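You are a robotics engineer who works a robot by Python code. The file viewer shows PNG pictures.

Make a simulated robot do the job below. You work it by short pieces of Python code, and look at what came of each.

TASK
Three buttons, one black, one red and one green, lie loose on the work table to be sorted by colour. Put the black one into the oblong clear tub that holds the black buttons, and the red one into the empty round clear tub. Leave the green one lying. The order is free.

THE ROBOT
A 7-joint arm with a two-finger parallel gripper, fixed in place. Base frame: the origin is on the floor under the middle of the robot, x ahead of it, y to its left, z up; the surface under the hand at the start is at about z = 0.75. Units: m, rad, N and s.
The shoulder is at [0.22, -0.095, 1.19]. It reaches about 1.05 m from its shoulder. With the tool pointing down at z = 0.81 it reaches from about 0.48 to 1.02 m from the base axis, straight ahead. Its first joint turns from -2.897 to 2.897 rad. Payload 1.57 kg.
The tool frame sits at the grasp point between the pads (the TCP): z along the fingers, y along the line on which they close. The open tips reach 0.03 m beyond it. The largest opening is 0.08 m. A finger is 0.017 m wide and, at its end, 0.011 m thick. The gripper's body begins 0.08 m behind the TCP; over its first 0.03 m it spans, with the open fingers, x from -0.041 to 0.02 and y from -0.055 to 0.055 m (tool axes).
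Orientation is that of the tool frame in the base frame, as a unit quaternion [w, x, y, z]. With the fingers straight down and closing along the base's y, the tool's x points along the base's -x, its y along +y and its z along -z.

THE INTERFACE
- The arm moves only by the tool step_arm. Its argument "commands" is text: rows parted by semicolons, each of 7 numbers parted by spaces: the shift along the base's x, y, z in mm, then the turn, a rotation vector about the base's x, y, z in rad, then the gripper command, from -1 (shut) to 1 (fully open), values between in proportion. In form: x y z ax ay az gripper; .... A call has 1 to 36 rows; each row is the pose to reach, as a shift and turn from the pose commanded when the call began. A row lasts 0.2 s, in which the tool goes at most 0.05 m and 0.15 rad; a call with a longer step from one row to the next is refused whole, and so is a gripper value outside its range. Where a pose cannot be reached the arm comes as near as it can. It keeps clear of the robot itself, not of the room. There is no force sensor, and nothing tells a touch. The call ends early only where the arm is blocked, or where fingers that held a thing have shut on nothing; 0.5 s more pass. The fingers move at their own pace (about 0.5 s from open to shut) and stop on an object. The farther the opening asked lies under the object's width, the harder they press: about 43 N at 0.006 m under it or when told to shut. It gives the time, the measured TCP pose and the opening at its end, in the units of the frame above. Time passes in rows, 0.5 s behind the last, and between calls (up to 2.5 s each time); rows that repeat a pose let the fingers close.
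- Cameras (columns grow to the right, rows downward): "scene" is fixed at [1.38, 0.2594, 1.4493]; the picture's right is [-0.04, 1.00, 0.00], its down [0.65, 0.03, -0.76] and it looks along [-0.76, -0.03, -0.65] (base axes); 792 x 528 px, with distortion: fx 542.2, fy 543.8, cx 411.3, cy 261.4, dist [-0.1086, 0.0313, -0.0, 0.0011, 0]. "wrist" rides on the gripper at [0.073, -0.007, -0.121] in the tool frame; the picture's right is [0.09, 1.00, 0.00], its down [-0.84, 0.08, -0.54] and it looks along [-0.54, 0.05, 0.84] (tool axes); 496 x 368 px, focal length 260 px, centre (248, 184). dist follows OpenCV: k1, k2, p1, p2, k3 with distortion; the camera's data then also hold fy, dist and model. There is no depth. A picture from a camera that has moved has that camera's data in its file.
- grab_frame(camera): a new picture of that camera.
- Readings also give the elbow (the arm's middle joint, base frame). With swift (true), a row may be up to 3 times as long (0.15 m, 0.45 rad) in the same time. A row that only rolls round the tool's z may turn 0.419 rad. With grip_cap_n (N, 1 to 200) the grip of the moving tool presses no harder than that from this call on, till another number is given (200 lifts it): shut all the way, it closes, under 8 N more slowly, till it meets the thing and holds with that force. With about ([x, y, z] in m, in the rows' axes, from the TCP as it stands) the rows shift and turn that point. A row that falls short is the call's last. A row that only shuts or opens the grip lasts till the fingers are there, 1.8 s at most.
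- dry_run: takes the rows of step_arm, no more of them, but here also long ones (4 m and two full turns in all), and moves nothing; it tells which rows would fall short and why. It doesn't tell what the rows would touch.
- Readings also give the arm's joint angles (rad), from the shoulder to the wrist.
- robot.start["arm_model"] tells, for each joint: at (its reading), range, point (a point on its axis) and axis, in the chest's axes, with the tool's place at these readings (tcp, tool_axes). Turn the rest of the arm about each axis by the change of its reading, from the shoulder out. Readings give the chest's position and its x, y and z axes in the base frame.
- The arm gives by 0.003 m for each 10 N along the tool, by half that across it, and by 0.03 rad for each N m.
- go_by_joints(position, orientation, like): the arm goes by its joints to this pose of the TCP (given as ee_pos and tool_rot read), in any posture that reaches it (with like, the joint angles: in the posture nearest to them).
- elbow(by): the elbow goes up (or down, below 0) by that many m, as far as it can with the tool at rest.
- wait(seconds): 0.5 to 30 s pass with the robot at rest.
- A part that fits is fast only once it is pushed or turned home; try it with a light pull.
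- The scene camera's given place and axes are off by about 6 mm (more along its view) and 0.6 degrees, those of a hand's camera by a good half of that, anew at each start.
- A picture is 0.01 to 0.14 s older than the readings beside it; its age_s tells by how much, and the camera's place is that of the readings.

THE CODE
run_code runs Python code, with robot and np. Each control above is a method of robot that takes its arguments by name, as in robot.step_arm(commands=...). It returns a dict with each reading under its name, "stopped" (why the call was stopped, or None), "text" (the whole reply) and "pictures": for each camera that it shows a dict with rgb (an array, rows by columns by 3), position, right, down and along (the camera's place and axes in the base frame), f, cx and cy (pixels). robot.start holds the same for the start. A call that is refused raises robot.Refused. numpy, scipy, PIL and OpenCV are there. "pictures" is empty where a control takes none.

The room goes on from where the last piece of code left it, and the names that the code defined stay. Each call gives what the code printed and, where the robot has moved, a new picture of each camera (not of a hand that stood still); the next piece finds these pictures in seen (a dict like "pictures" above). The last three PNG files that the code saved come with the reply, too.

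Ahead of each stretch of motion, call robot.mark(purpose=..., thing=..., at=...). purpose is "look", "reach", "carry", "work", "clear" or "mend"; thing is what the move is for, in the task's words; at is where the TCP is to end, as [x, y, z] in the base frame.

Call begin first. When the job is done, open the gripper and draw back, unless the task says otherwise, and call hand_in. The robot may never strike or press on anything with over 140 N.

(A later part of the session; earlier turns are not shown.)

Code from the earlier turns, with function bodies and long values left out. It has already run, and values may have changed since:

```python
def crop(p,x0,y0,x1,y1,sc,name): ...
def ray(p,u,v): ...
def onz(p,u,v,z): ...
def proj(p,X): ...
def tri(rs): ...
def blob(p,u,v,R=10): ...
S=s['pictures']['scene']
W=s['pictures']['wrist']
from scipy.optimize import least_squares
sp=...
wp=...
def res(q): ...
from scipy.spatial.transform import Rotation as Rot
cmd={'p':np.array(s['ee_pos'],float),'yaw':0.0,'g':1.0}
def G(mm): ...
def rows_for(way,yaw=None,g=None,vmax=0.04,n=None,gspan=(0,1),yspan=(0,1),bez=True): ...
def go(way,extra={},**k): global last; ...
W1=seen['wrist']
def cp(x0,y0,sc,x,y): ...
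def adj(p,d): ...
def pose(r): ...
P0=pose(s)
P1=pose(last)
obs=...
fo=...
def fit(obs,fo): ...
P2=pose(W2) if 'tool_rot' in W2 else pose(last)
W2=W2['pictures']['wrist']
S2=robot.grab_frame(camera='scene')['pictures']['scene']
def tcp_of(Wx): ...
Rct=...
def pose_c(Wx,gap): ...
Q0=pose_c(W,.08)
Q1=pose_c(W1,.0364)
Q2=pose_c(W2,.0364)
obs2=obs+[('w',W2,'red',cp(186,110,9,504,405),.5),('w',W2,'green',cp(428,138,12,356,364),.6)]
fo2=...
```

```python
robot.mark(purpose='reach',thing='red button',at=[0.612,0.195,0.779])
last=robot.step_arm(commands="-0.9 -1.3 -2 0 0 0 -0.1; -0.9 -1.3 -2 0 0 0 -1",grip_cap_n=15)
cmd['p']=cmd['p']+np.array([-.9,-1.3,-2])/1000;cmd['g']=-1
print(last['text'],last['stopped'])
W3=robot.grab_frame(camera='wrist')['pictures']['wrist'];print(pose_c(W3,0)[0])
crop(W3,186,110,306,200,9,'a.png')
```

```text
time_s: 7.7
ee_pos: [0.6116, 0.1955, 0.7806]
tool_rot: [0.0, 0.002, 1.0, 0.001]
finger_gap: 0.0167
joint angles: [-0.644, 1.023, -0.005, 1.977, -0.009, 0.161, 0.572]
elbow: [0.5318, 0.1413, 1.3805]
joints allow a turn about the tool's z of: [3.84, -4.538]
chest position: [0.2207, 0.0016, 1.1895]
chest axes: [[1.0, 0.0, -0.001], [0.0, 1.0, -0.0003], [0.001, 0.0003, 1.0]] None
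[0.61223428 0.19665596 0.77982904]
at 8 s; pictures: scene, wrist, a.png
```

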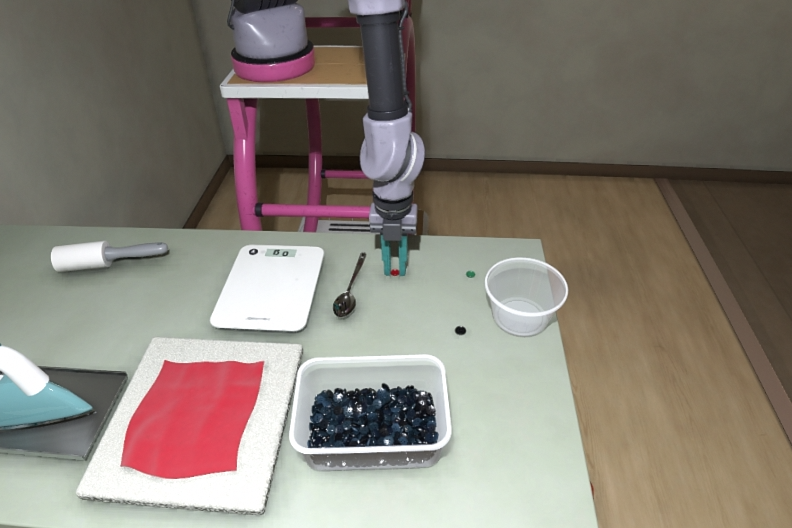

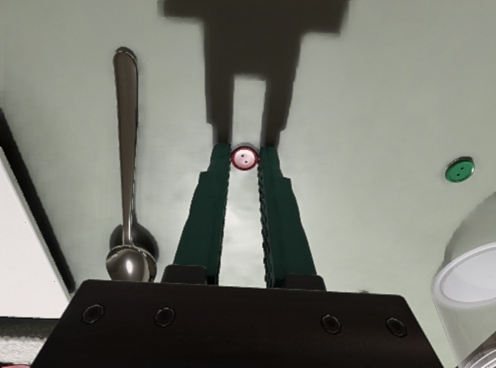

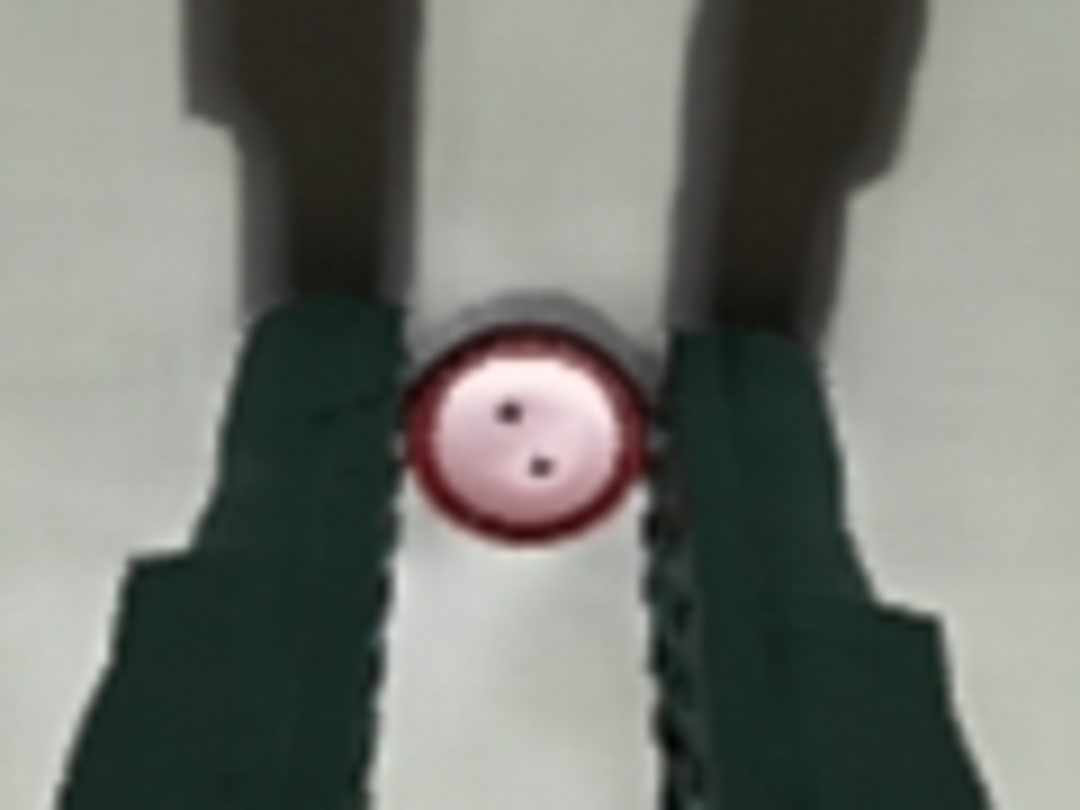

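```python
X=fit(obs2,fo2)
Sa=adj(S,X[:6]);Wa=adj(W,X[6:12])
def res(q):
    return [np.linalg.norm(onz(Sa,u,v,q[2])[:2]-q[:2])-q[3] for u,v in sp]+[np.linalg.norm(onz(Wa,u,v,q[2])[:2]-q[:2])-q[3] for u,v in wp]
r=least_squares(res,[.72,.41,.83,.06]);print('tub',r.x,np.abs(r.fun).max());tub=r.x
assert abs(tub[0]-.713)<.01 and abs(tub[1]-.422)<.012 and tub[2]<.84
p=cmd['p'];e=[tub[0],tub[1]-.002,0.792]
way=[[p[0],p[1],.87],[p[0]+.03,p[1]+.07,.915],[e[0],e[1],.925],[e[0],e[1],.87],e]
r,c=rows_for(way,vmax=.036)
T=np.array([[float(x) for x in w.split()[:3]] for w in r.split(';')])/1000+p
print(np.c_[T,np.linalg.norm(T[:,:2]-tub[:2],axis=1)].round(3))
d=np.linalg.norm(T[:,:2]-tub[:2],axis=1)
assert (T[abs(d-tub[3])<.035,2]-.03>tub[2]+.025).all()
print(robot.dry_run(commands=r)['text'])
robot.mark(purpose='carry',thing='red button',at=[float(x) for x in e])
go(way,vmax=.036)
W4=robot.grab_frame(camera='wrist')['pictures']['wrist'];S4=robot.grab_frame(camera='scene')['pictures']['scene']
crop(W4,186,110,306,200,9,'a.png');crop(S4,460,240,590,350,8,'b.png')
```

```text
cams [ 0.0017  0.0004 -0.001  -0.0068  0.0007 -0.0041  0.0015 -0.0024 -0.0004  0.0018  0.0064  0.0042]
table [0.7488 0.0014 0.0079] [0.0009 0.0006 0.0003]
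black [0.7542 0.3197] [0.0009 0.0008]
green [0.6101 0.3408] [0.0007 0.0007]
red [0.6123 0.1962] [0.0004 0.0003]
sl [0.5857 0.1708] [0.0006 0.0005]
sr [0.5853 0.2103] [0.0006 0.0005]
[ 0.4  0.1 -0.1 -0.8  0.1 -0.5  0.6 -0.9 -0.1  0.4  1.3  0.8 -0.1 -0.9  0.1  0.1 -0.1  0.7 -0.1 -1.3  0.1  0.2  0.5  0.7  0.1  0.1 -0.3 -1.3  0.1
 -1.2  0.7 -0.7 -0.1  0.  -0.2 -0.3 -0.2 -0.   0.7  0.6  0.5  0.8  0.   1.6 -0.4  0.9  0.1 -1.6 -0.4 -0.8 -0.   1.  -0.   0.4  0.4  1.6 -0.7 -0.8
 -0.7 -0.  -0.1 -0.4 -0.3  0.8  0.3 -1.2  0.1]
tub [0.71391648 0.42664397 0.82410256 0.06784085] 0.0013842012832957773
[[0.612 0.195 0.782 0.253]
 [0.612 0.195 0.792 0.253]
 [0.612 0.196 0.808 0.252]
 [0.614 0.199 0.828 0.248]
 [0.617 0.206 0.852 0.241]
 [0.623 0.221 0.875 0.225]
 [0.633 0.243 0.893 0.2  ]
 [0.645 0.272 0.905 0.17 ]
 [0.659 0.302 0.912 0.136]
 [0.673 0.333 0.916 0.102]
 [0.687 0.364 0.917 0.068]
 [0.7   0.393 0.911 0.036]
 [0.71  0.416 0.894 0.012]
 [0.713 0.423 0.867 0.004]
 [0.714 0.424 0.842 0.002]
 [0.714 0.425 0.821 0.002]
 [0.714 0.425 0.805 0.002]
 [0.714 0.425 0.795 0.002]
 [0.714 0.425 0.792 0.002]]
every row is in reach
time_s: 12.0
ee_pos: [0.7135, 0.4243, 0.7933]
tool_rot: [0.001, 0.003, 1.0, 0.001]
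finger_gap: 0.0167
joint angles: [-0.838, 1.271, -0.051, 1.14, -0.15, 0.852, 0.548]
elbow: [0.5077, 0.2194, 1.2795]
joints allow a turn about the tool's z of: [3.142, -4.014]
chest position: [0.2207, 0.0021, 1.1895]
chest axes: [[1.0, 0.0, -0.001], [0.0, 1.0, -0.0007], [0.001, 0.0007, 1.0]] None cmd {'p': array([0.71391648, 0.42464397, 0.792     ]), 'yaw': 0.0, 'g': -1}
at 12 s; pictures: scene, wrist, a.png, b.png
```

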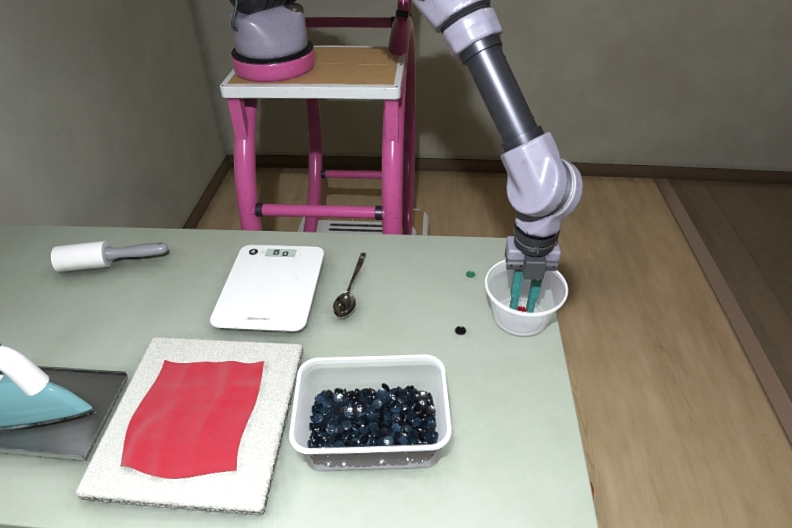

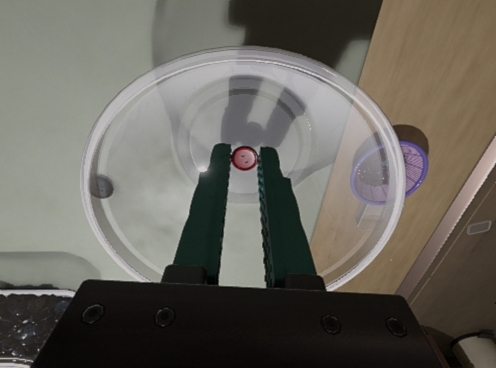

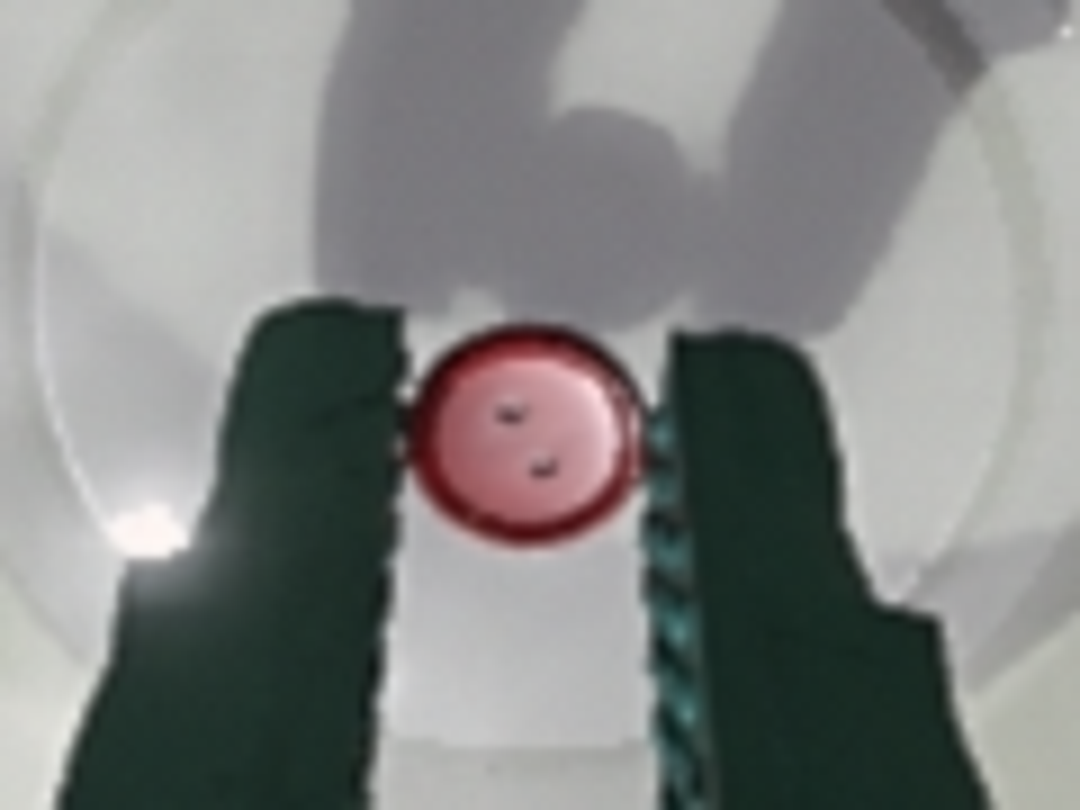

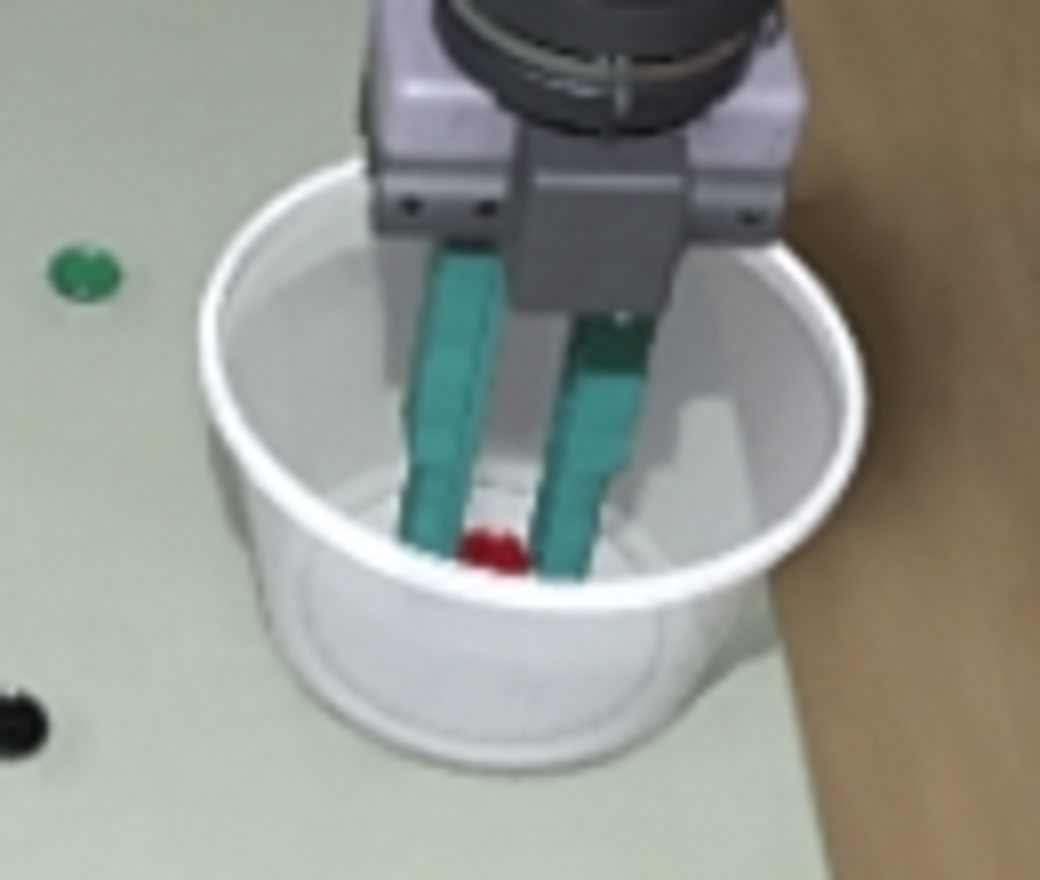

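```python
p=cmd['p'].copy()
robot.mark(purpose='clear',thing='red button',at=[float(x) for x in p])
last=robot.step_arm(commands=f"0 0 0 0 0 0 {G(36):.3f}");cmd['g']=G(36);print(last['finger_gap'],last['stopped'])
W5=robot.grab_frame(camera='wrist')['pictures']['wrist'];crop(W5,156,80,336,215,5,'c.png')
assert last['finger_gap']>.03
e=[.754,.3185,.800]
way=[[p[0],p[1],.87],[p[0],p[1],.915],[e[0],e[1],.915],[e[0],e[1],.87],e]
kw=dict(vmax=.034,yaw=-.7,yspan=(.15,.8))
r,c=rows_for(way,**kw)
T=np.array([[float(x) for x in w.split()[:3]] for w in r.split(';')])/1000+p
d=np.linalg.norm(T[:,:2]-tub[:2],axis=1);print(np.c_[T,d].round(3))
print(robot.dry_run(commands=r)['text'])
robot.mark(purpose='reach',thing='black button',at=[.754,.3185,.78])
go(way,**kw)
W6=robot.grab_frame(camera='wrist')['pictures']['wrist'];S6=robot.grab_frame(camera='scene')['pictures']['scene']
crop(W6,186,100,306,190,9,'a.png');crop(S6,430,240,590,350,7,'b.png')
```

```text
0.0356 None
[[0.714 0.425 0.796 0.002]
 [0.714 0.425 0.809 0.002]
 [0.714 0.425 0.828 0.002]
 [0.714 0.424 0.852 0.003]
 [0.715 0.421 0.881 0.006]
 [0.721 0.405 0.905 0.023]
 [0.733 0.375 0.912 0.055]
 [0.744 0.345 0.908 0.087]
 [0.752 0.324 0.888 0.109]
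 [0.754 0.319 0.86  0.114]
 [0.754 0.319 0.836 0.115]
 [0.754 0.319 0.817 0.115]
 [0.754 0.319 0.804 0.115]
 [0.754 0.319 0.8   0.115]]
every row is in reach
time_s: 16.0
ee_pos: [0.752, 0.3192, 0.8025]
tool_rot: [-0.002, 0.341, 0.94, -0.001]
finger_gap: 0.0356
joint angles: [-0.77, 1.19, -0.182, 1.339, 0.091, 0.744, 0.976]
elbow: [0.5242, 0.1908, 1.3128]
joints allow a turn about the tool's z of: [2.793, -4.712]
chest position: [0.2208, 0.0019, 1.1895]
chest axes: [[1.0, 0.0, -0.0011], [0.0, 1.0, -0.0005], [0.0011, 0.0005, 1.0]] None cmd {'p': array([0.754 , 0.3185, 0.8   ]), 'yaw': -0.7, 'g': -0.09999999999999998}
at 16 s; pictures: scene, wrist, c.png, a.png, b.png
```

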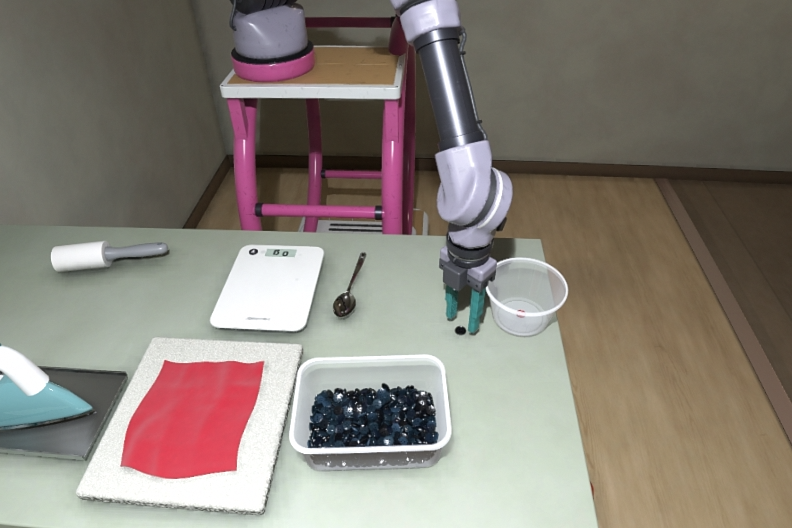

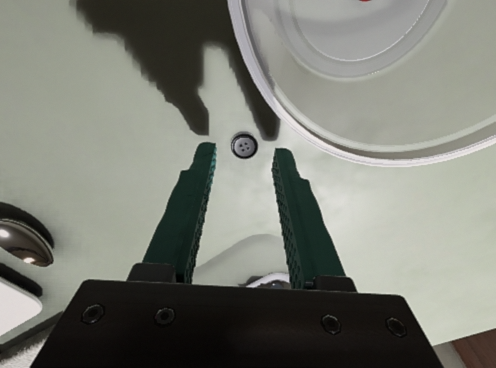

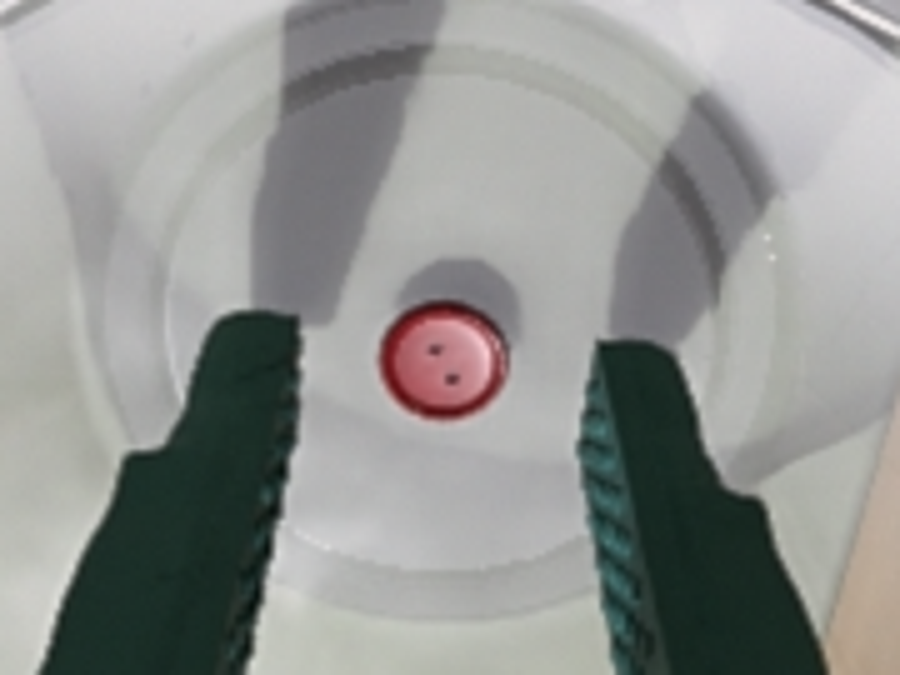

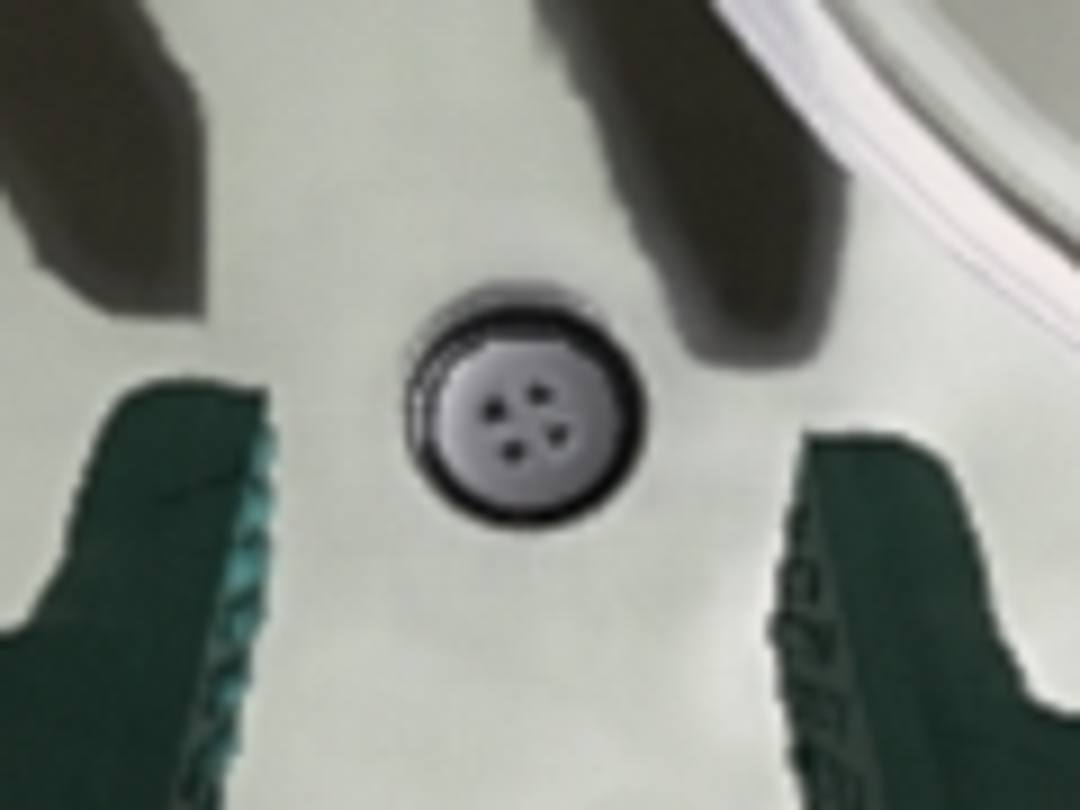

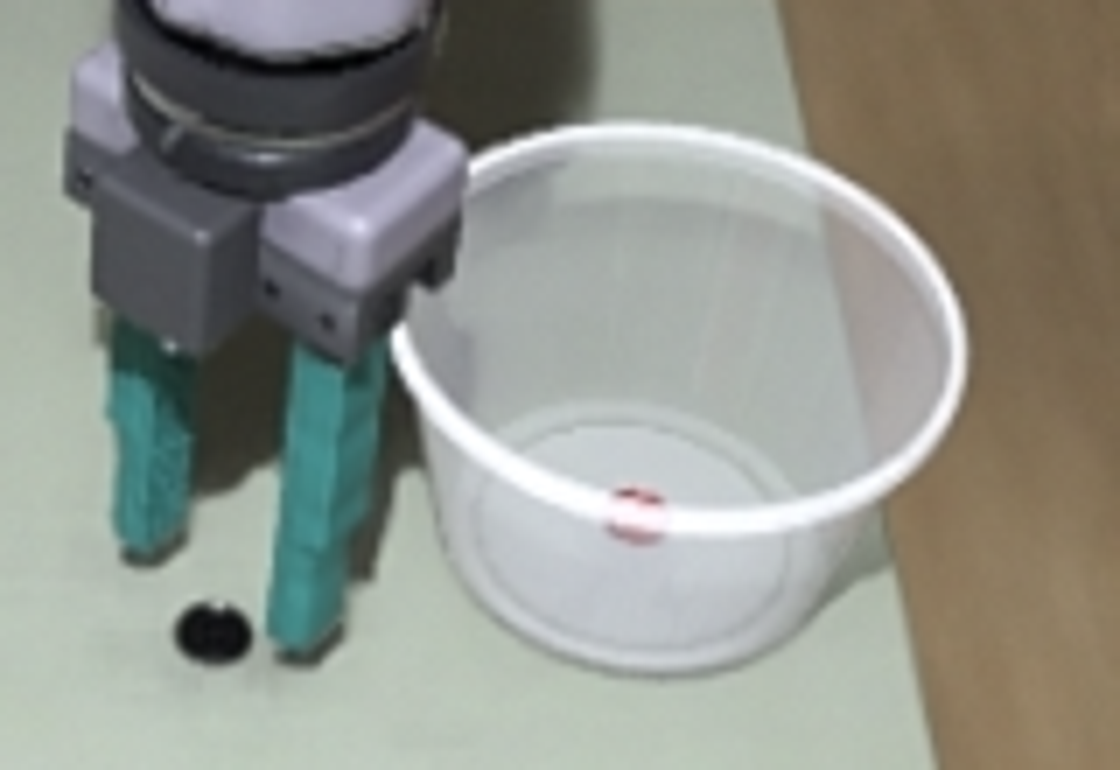

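```python
Q6=pose_c(W6,.0356)
b=onz(adj(W6,X[6:12]),*cp(186,100,9,526,418),.7512)
print(Q6[0],b)
d=np.r_[b[:2]-Q6[0][:2],.7797-Q6[0][2]];print(d)
assert np.abs(d[:2]).max()<.005 and -.024<d[2]<-.018
e=cmd['p']+d
robot.mark(purpose='reach',thing='black button',at=[float(x) for x in e])
r,c=rows_for([e],n=4)
r+='; '+r.split(';')[-1].strip().rsplit(' ',1)[0]+' -1'
print(r)
last=robot.step_arm(commands=r,grip_cap_n=15);cmd.update(c);cmd['g']=-1
print(last['text'],last['stopped'])
W7=robot.grab_frame(camera='wrist')['pictures']['wrist'];print(pose_c(W7,0)[0])
crop(W7,186,110,306,200,9,'a.png')
# oblong tub from both start pictures
for z in (.81,.82,.83,.84):
    print(z,[onz(Sa,*cp(270,330,5,x,y),z).round(3) for x,y in [(300,145),(125,350),(500,138),(890,350),(500,598)]],[onz(Wa,*cp(130,120,4,x,y),z).round(3) for x,y in [(700,502),(582,600)]])
```

```text
[0.75362109 0.3202926  0.8006528 ] [0.75460843 0.31940588 0.7512    ]
[ 0.00098734 -0.00088673 -0.0209528 ]
0.15 -0.14 -3.27 0 0 0.0000 -0.100; 0.49 -0.44 -10.48 0 0 0.0000 -0.100; 0.83 -0.75 -17.68 0 0 0.0000 -0.100; 0.99 -0.89 -20.95 0 0 0.0000 -0.100; 0.99 -0.89 -20.95 0 0 0.0000 -1
time_s: 19.0
ee_pos: [0.7552, 0.3177, 0.7796]
tool_rot: [0.0, 0.342, 0.94, -0.002]
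finger_gap: 0.0189
joint angles: [-0.764, 1.232, -0.178, 1.312, 0.099, 0.723, 0.979]
elbow: [0.531, 0.1922, 1.2973]
joints allow a turn about the tool's z of: [2.793, -4.712]
chest position: [0.2207, 0.0019, 1.1895]
chest axes: [[1.0, 0.0, -0.001], [0.0, 1.0, -0.0005], [0.001, 0.0005, 1.0]] None
[0.75566738 0.31913893 0.78114801]
0.81 [array([0.874, 0.118, 0.81 ]), array([0.949, 0.08 , 0.81 ]), array([0.868, 0.178, 0.81 ]), array([0.938, 0.294, 0.81 ]), array([1.02 , 0.193, 0.81 ])] [array([0.896, 0.142, 0.81 ]), array([0.98, 0.09, 0.81])]
0.82 [array([0.882, 0.12 , 0.82 ]), array([0.956, 0.083, 0.82 ]), array([0.876, 0.179, 0.82 ]), array([0.945, 0.294, 0.82 ]), array([1.025, 0.194, 0.82 ])] [array([0.886, 0.138, 0.82 ]), array([0.968, 0.088, 0.82 ])]
0.83 [array([0.89 , 0.123, 0.83 ]), array([0.963, 0.086, 0.83 ]), array([0.884, 0.18 , 0.83 ]), array([0.952, 0.293, 0.83 ]), array([1.031, 0.195, 0.83 ])] [array([0.876, 0.134, 0.83 ]), array([0.956, 0.085, 0.83 ])]
0.84 [array([0.898, 0.125, 0.84 ]), array([0.97 , 0.089, 0.84 ]), array([0.892, 0.182, 0.84 ]), array([0.959, 0.293, 0.84 ]), array([1.037, 0.196, 0.84 ])] [array([0.866, 0.13 , 0.84 ]), array([0.943, 0.082, 0.84 ])]
at 19 s; pictures: scene, wrist, a.png
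```

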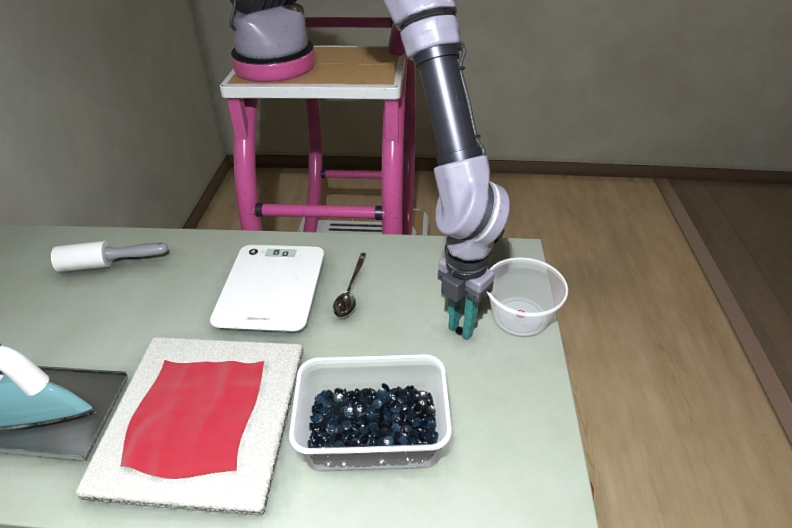

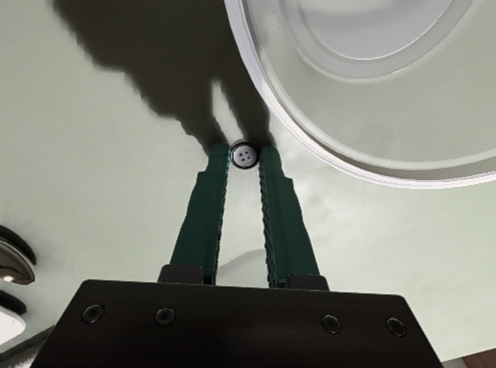

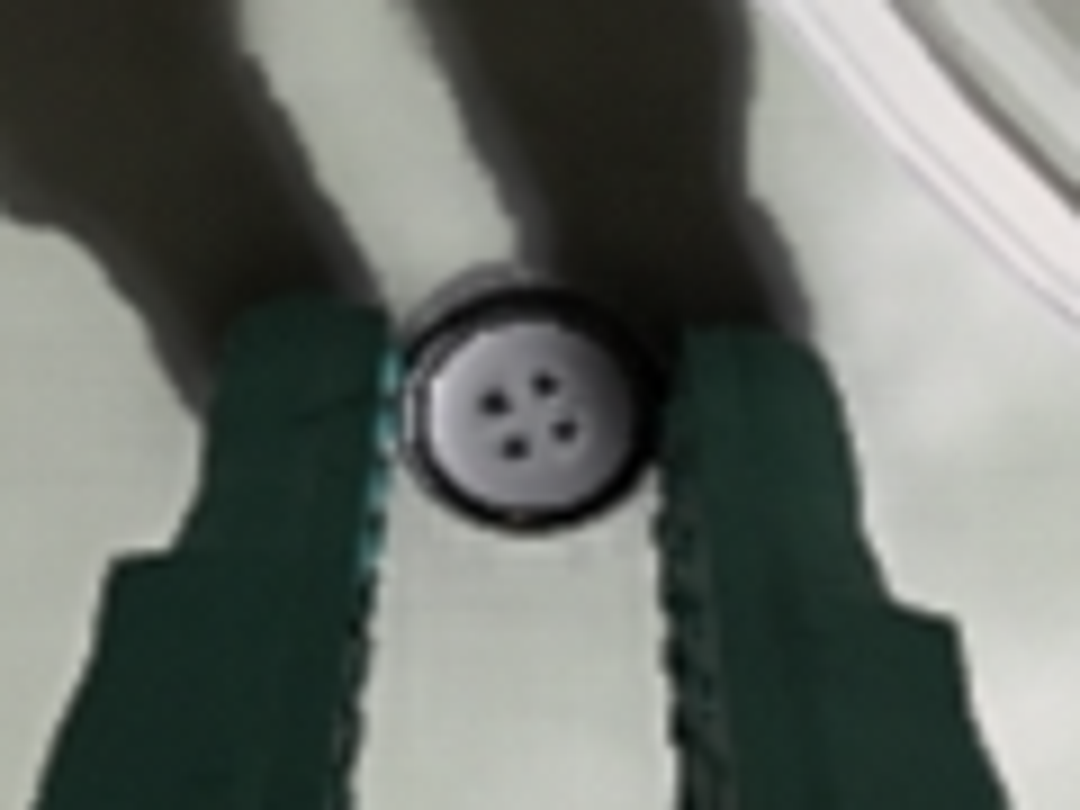

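```python
for z in (.765,.77,.775,.78,.785,.79):
    print(z,[onz(Sa,*cp(270,330,5,x,y),z).round(3) for x,y in [(480,298),(572,268),(205,450),(830,430)]],[onz(Wa,*cp(130,120,4,x,y),z).round(3) for x,y in [(720,582)]])
p=cmd['p'].copy();e=[.942,.197,.825]
way=[[p[0],p[1],.86],[p[0]+.04,p[1]-.03,.905],[e[0],e[1],.915],[e[0],e[1],.875],e]
r,c=rows_for(way,vmax=.036)
T=np.array([[float(x) for x in w.split()[:3]] for w in r.split(';')])/1000+p
print(T.round(3));print(robot.dry_run(commands=r)['text'])
```

```text
0.765 [array([0.894, 0.172, 0.765]), array([0.881, 0.199, 0.765]), array([0.952, 0.098, 0.765]), array([0.935, 0.279, 0.765])] [array([1.01 , 0.188, 0.765])]
0.77 [array([0.898, 0.173, 0.77 ]), array([0.885, 0.2  , 0.77 ]), array([0.955, 0.099, 0.77 ]), array([0.939, 0.279, 0.77 ])] [array([1.004, 0.186, 0.77 ])]
0.775 [array([0.901, 0.173, 0.775]), array([0.889, 0.2  , 0.775]), array([0.958, 0.1  , 0.775]), array([0.942, 0.279, 0.775])] [array([0.999, 0.183, 0.775])]
0.78 [array([0.905, 0.174, 0.78 ]), array([0.892, 0.2  , 0.78 ]), array([0.961, 0.101, 0.78 ]), array([0.945, 0.279, 0.78 ])] [array([0.993, 0.181, 0.78 ])]
0.785 [array([0.908, 0.175, 0.785]), array([0.896, 0.201, 0.785]), array([0.964, 0.102, 0.785]), array([0.948, 0.278, 0.785])] [array([0.987, 0.179, 0.785])]
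0.79 [array([0.912, 0.175, 0.79 ]), array([0.9  , 0.201, 0.79 ]), array([0.967, 0.104, 0.79 ]), array([0.952, 0.278, 0.79 ])] [array([0.981, 0.176, 0.79 ])]
[[0.755 0.318 0.783]
 [0.755 0.317 0.795]
 [0.756 0.317 0.813]
 [0.76  0.314 0.836]
 [0.769 0.308 0.861]
 [0.786 0.295 0.883]
 [0.812 0.279 0.896]
 [0.84  0.261 0.904]
 [0.869 0.242 0.907]
 [0.897 0.225 0.907]
 [0.923 0.209 0.901]
 [0.938 0.199 0.882]
 [0.942 0.197 0.859]
 [0.942 0.197 0.841]
 [0.942 0.197 0.829]
 [0.942 0.197 0.825]]
every row is in reach
at 19 s; pictures: scene, wrist
```

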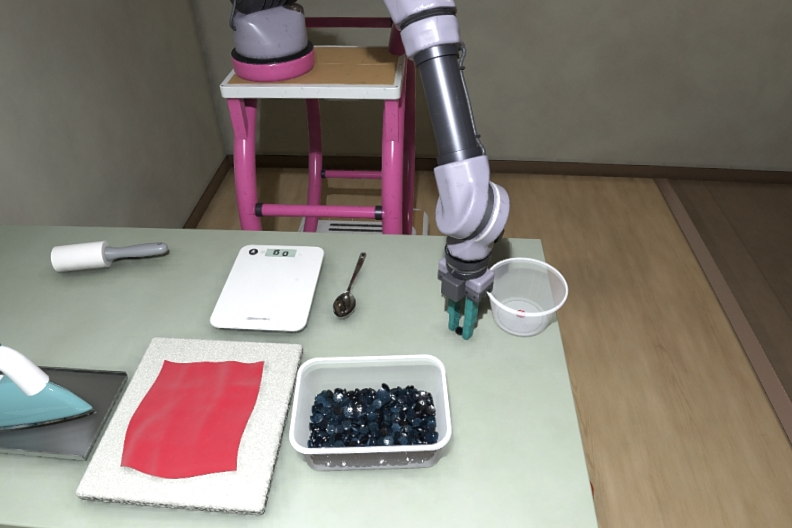

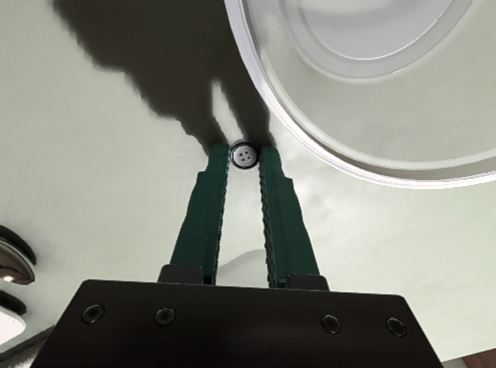

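```python
e=[.944,.195,.815]
way=[[p[0],p[1],.86],[p[0]+.04,p[1]-.03,.90],[e[0],e[1],.91],[e[0],e[1],.87],e]
r,c=rows_for(way,vmax=.036);t=robot.dry_run(commands=r)['text'];print(t);assert 'every row' in t
robot.mark(purpose='carry',thing='black button',at=e)
go(way,vmax=.036)
W8=robot.grab_frame(camera='wrist')['pictures']['wrist'];S8=robot.grab_frame(camera='scene')['pictures']['scene']
crop(W8,156,80,336,215,6,'a.png');crop(S8,270,320,480,480,5,'b.png')
```

```text
every row is in reach
time_s: 22.7
ee_pos: [0.9445, 0.1968, 0.8178]
tool_rot: [0.0, 0.342, 0.94, -0.003]
finger_gap: 0.0189
joint angles: [-0.459, 1.414, -0.213, 0.747, -0.075, 1.173, 0.667]
elbow: [0.6148, 0.091, 1.2183]
joints allow a turn about the tool's z of: [2.618, -4.014]
chest position: [0.2209, 0.0015, 1.1895]
chest axes: [[1.0, 0.0, -0.0012], [0.0, 1.0, -0.0002], [0.0012, 0.0002, 1.0]] None cmd {'p': array([0.944, 0.195, 0.815]), 'yaw': -0.7, 'g': -1}
at 23 s; pictures: scene, wrist, a.png, b.png
```

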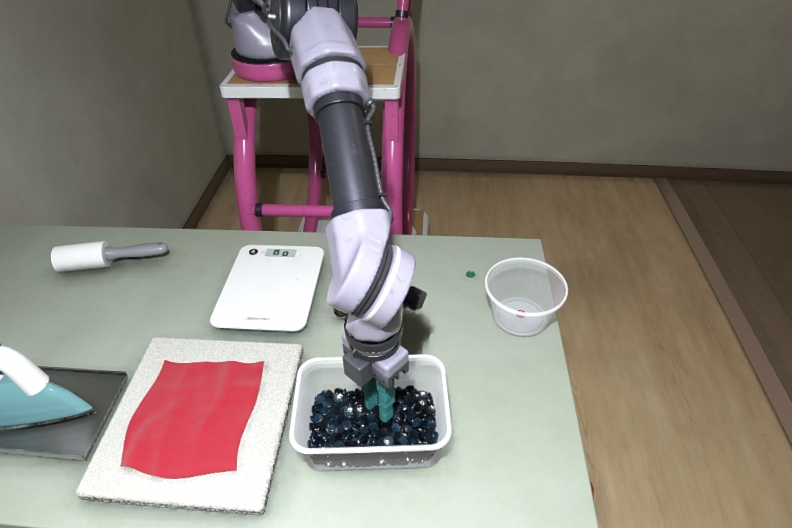

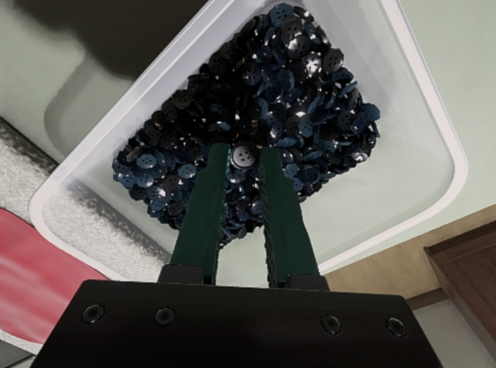

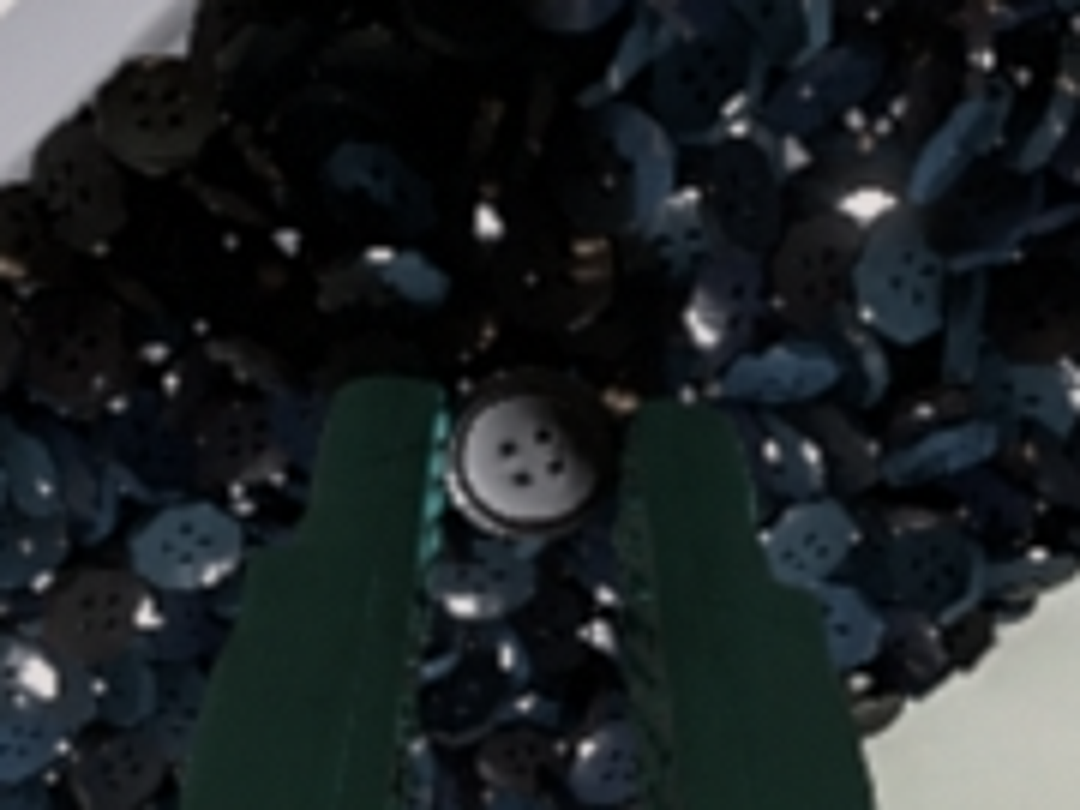

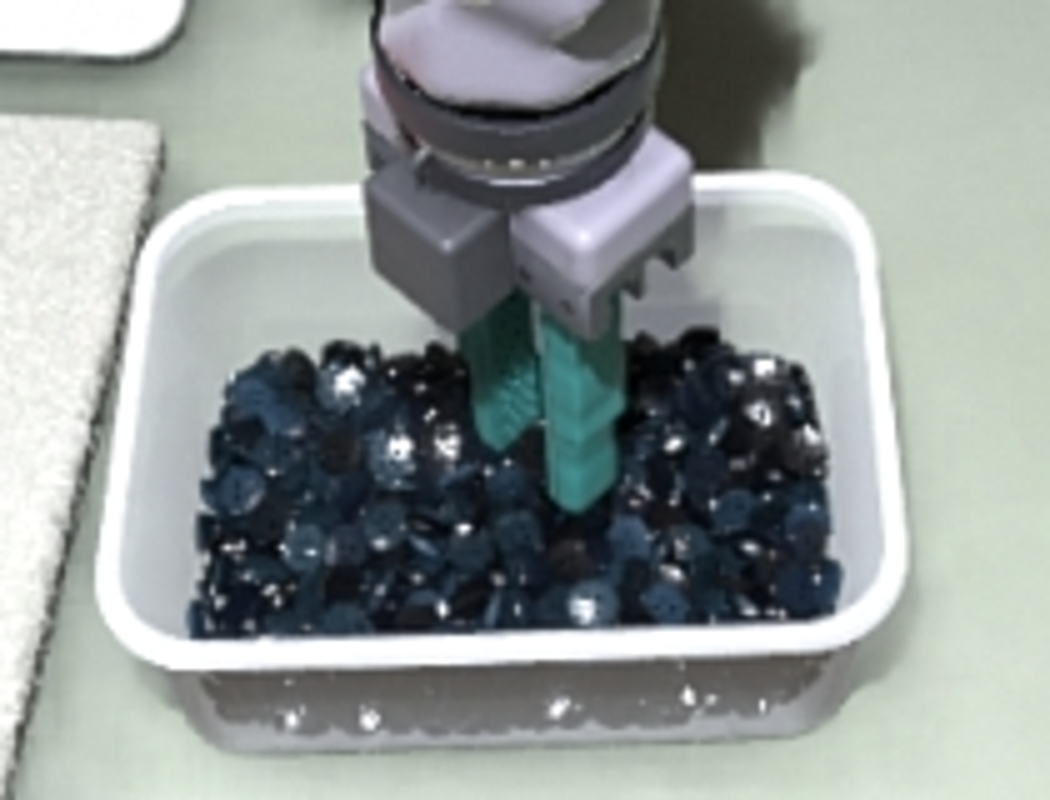

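```python
p=cmd['p'].copy();e=[.84,.16,.98]
way=[[p[0],p[1],.89],[p[0]-.01,p[1],.95],e]
robot.mark(purpose='clear',thing='black button',at=e)
last=robot.step_arm(commands=f"0 0 0 0 0 0 {G(36):.3f}");cmd['g']=G(36);print(last['finger_gap'],last['stopped'])
W9=robot.grab_frame(camera='wrist')['pictures']['wrist'];crop(W9,156,80,336,215,6,'a.png')
assert last['finger_gap']>.03
kw=dict(g=1,gspan=(.55,.9))
r,c=rows_for(way,**kw);t=robot.dry_run(commands=r)['text'];assert 'every row' in t,t
go(way,**kw)
S9=robot.grab_frame(camera='scene')['pictures']['scene']
crop(S9,270,330,480,490,5,'b.png');crop(S9,370,240,590,360,5,'c.png')
```

```text
0.0359 None
time_s: 26.6
ee_pos: [0.8391, 0.162, 0.9806]
tool_rot: [-0.001, 0.341, 0.94, 0.001]
finger_gap: 0.0781
joint angles: [-0.527, 0.883, -0.216, 1.443, -0.031, 0.979, 0.67]
elbow: [0.5365, 0.0826, 1.4357]
joints allow a turn about the tool's z of: [3.84, -4.189]
chest position: [0.2207, 0.0014, 1.1895]
chest axes: [[1.0, 0.0, -0.001], [0.0, 1.0, -0.0001], [0.001, 0.0001, 1.0]] None cmd {'p': array([0.84, 0.16, 0.98]), 'yaw': -0.7, 'g': 1}
at 27 s; pictures: scene, wrist, a.png, b.png, c.png
```

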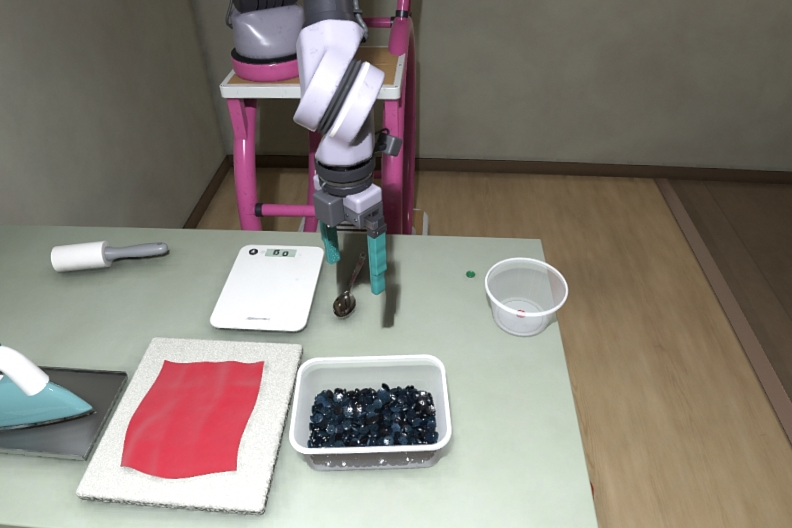

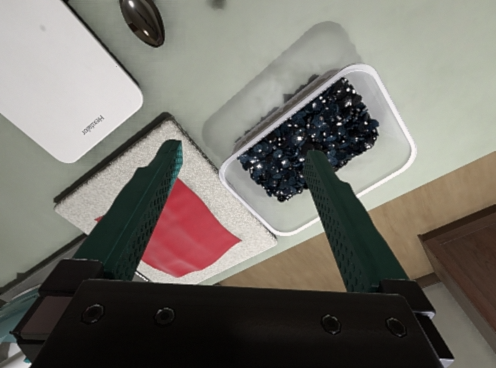

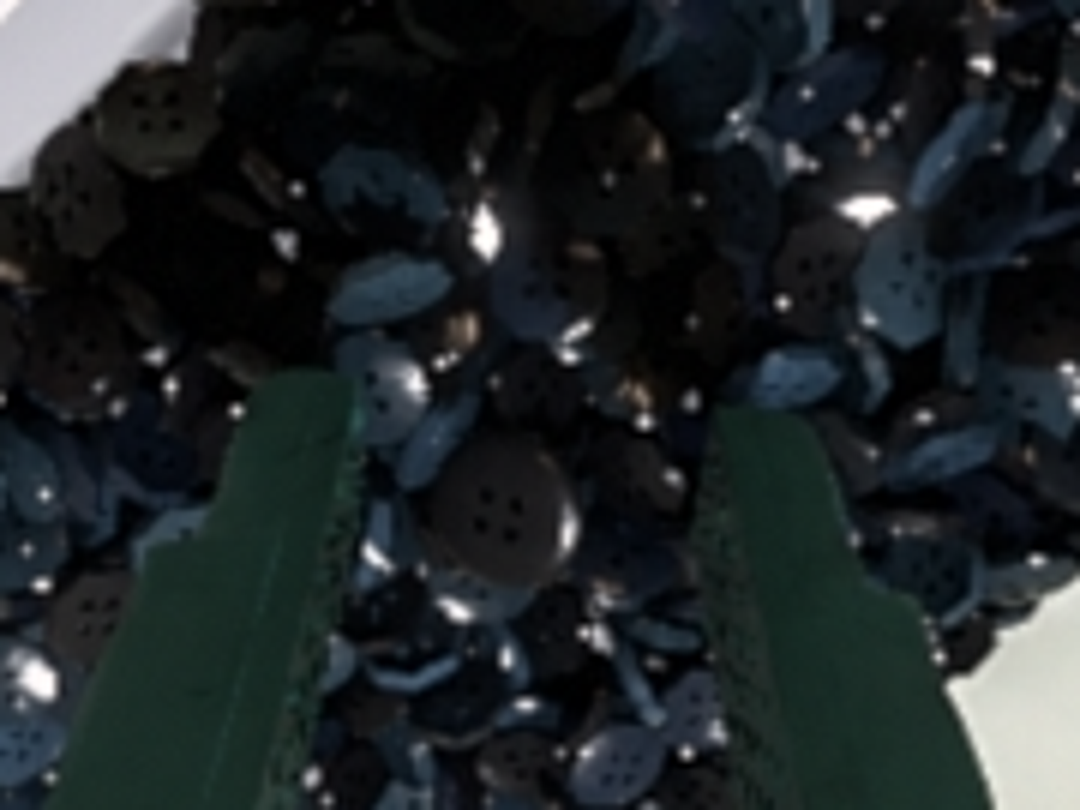

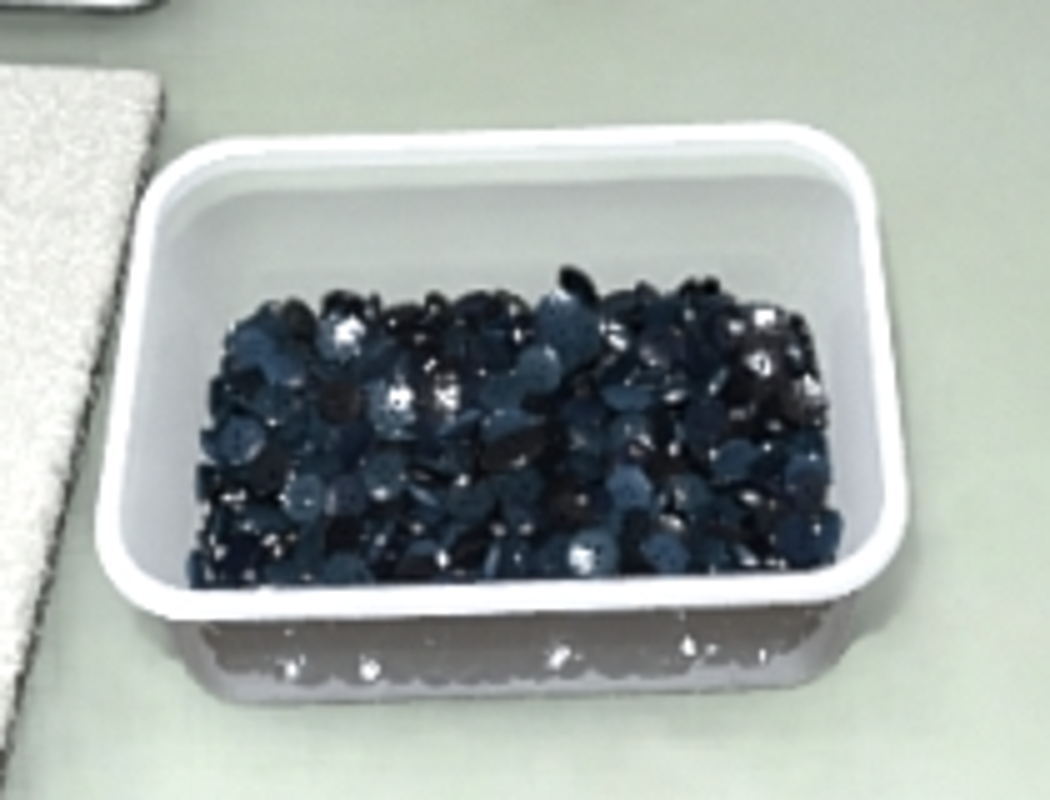

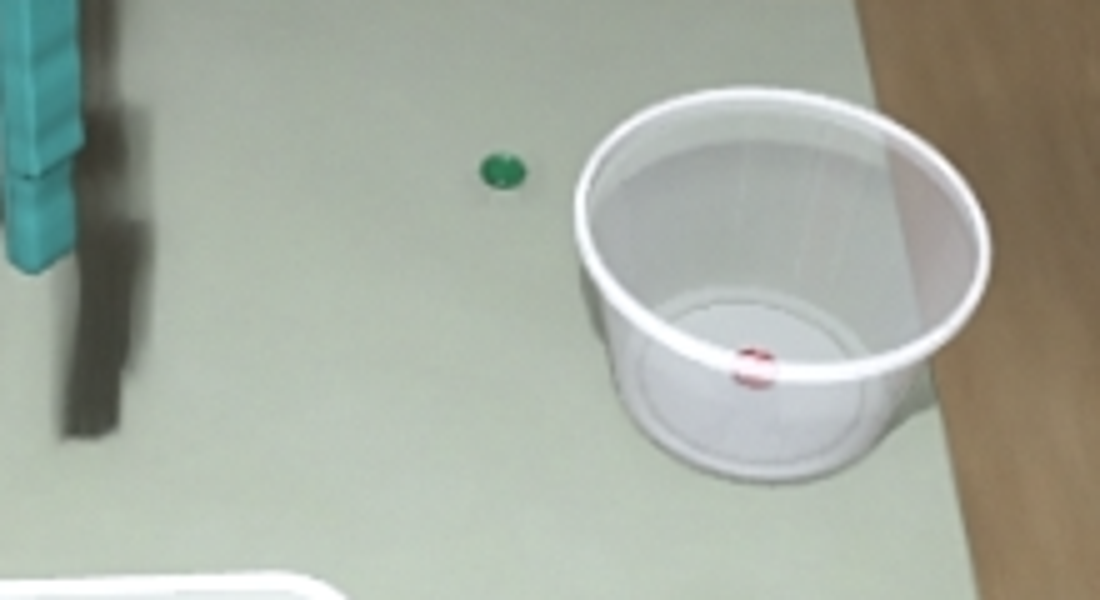

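Request:
hand_in()

```text
Handed in.
```

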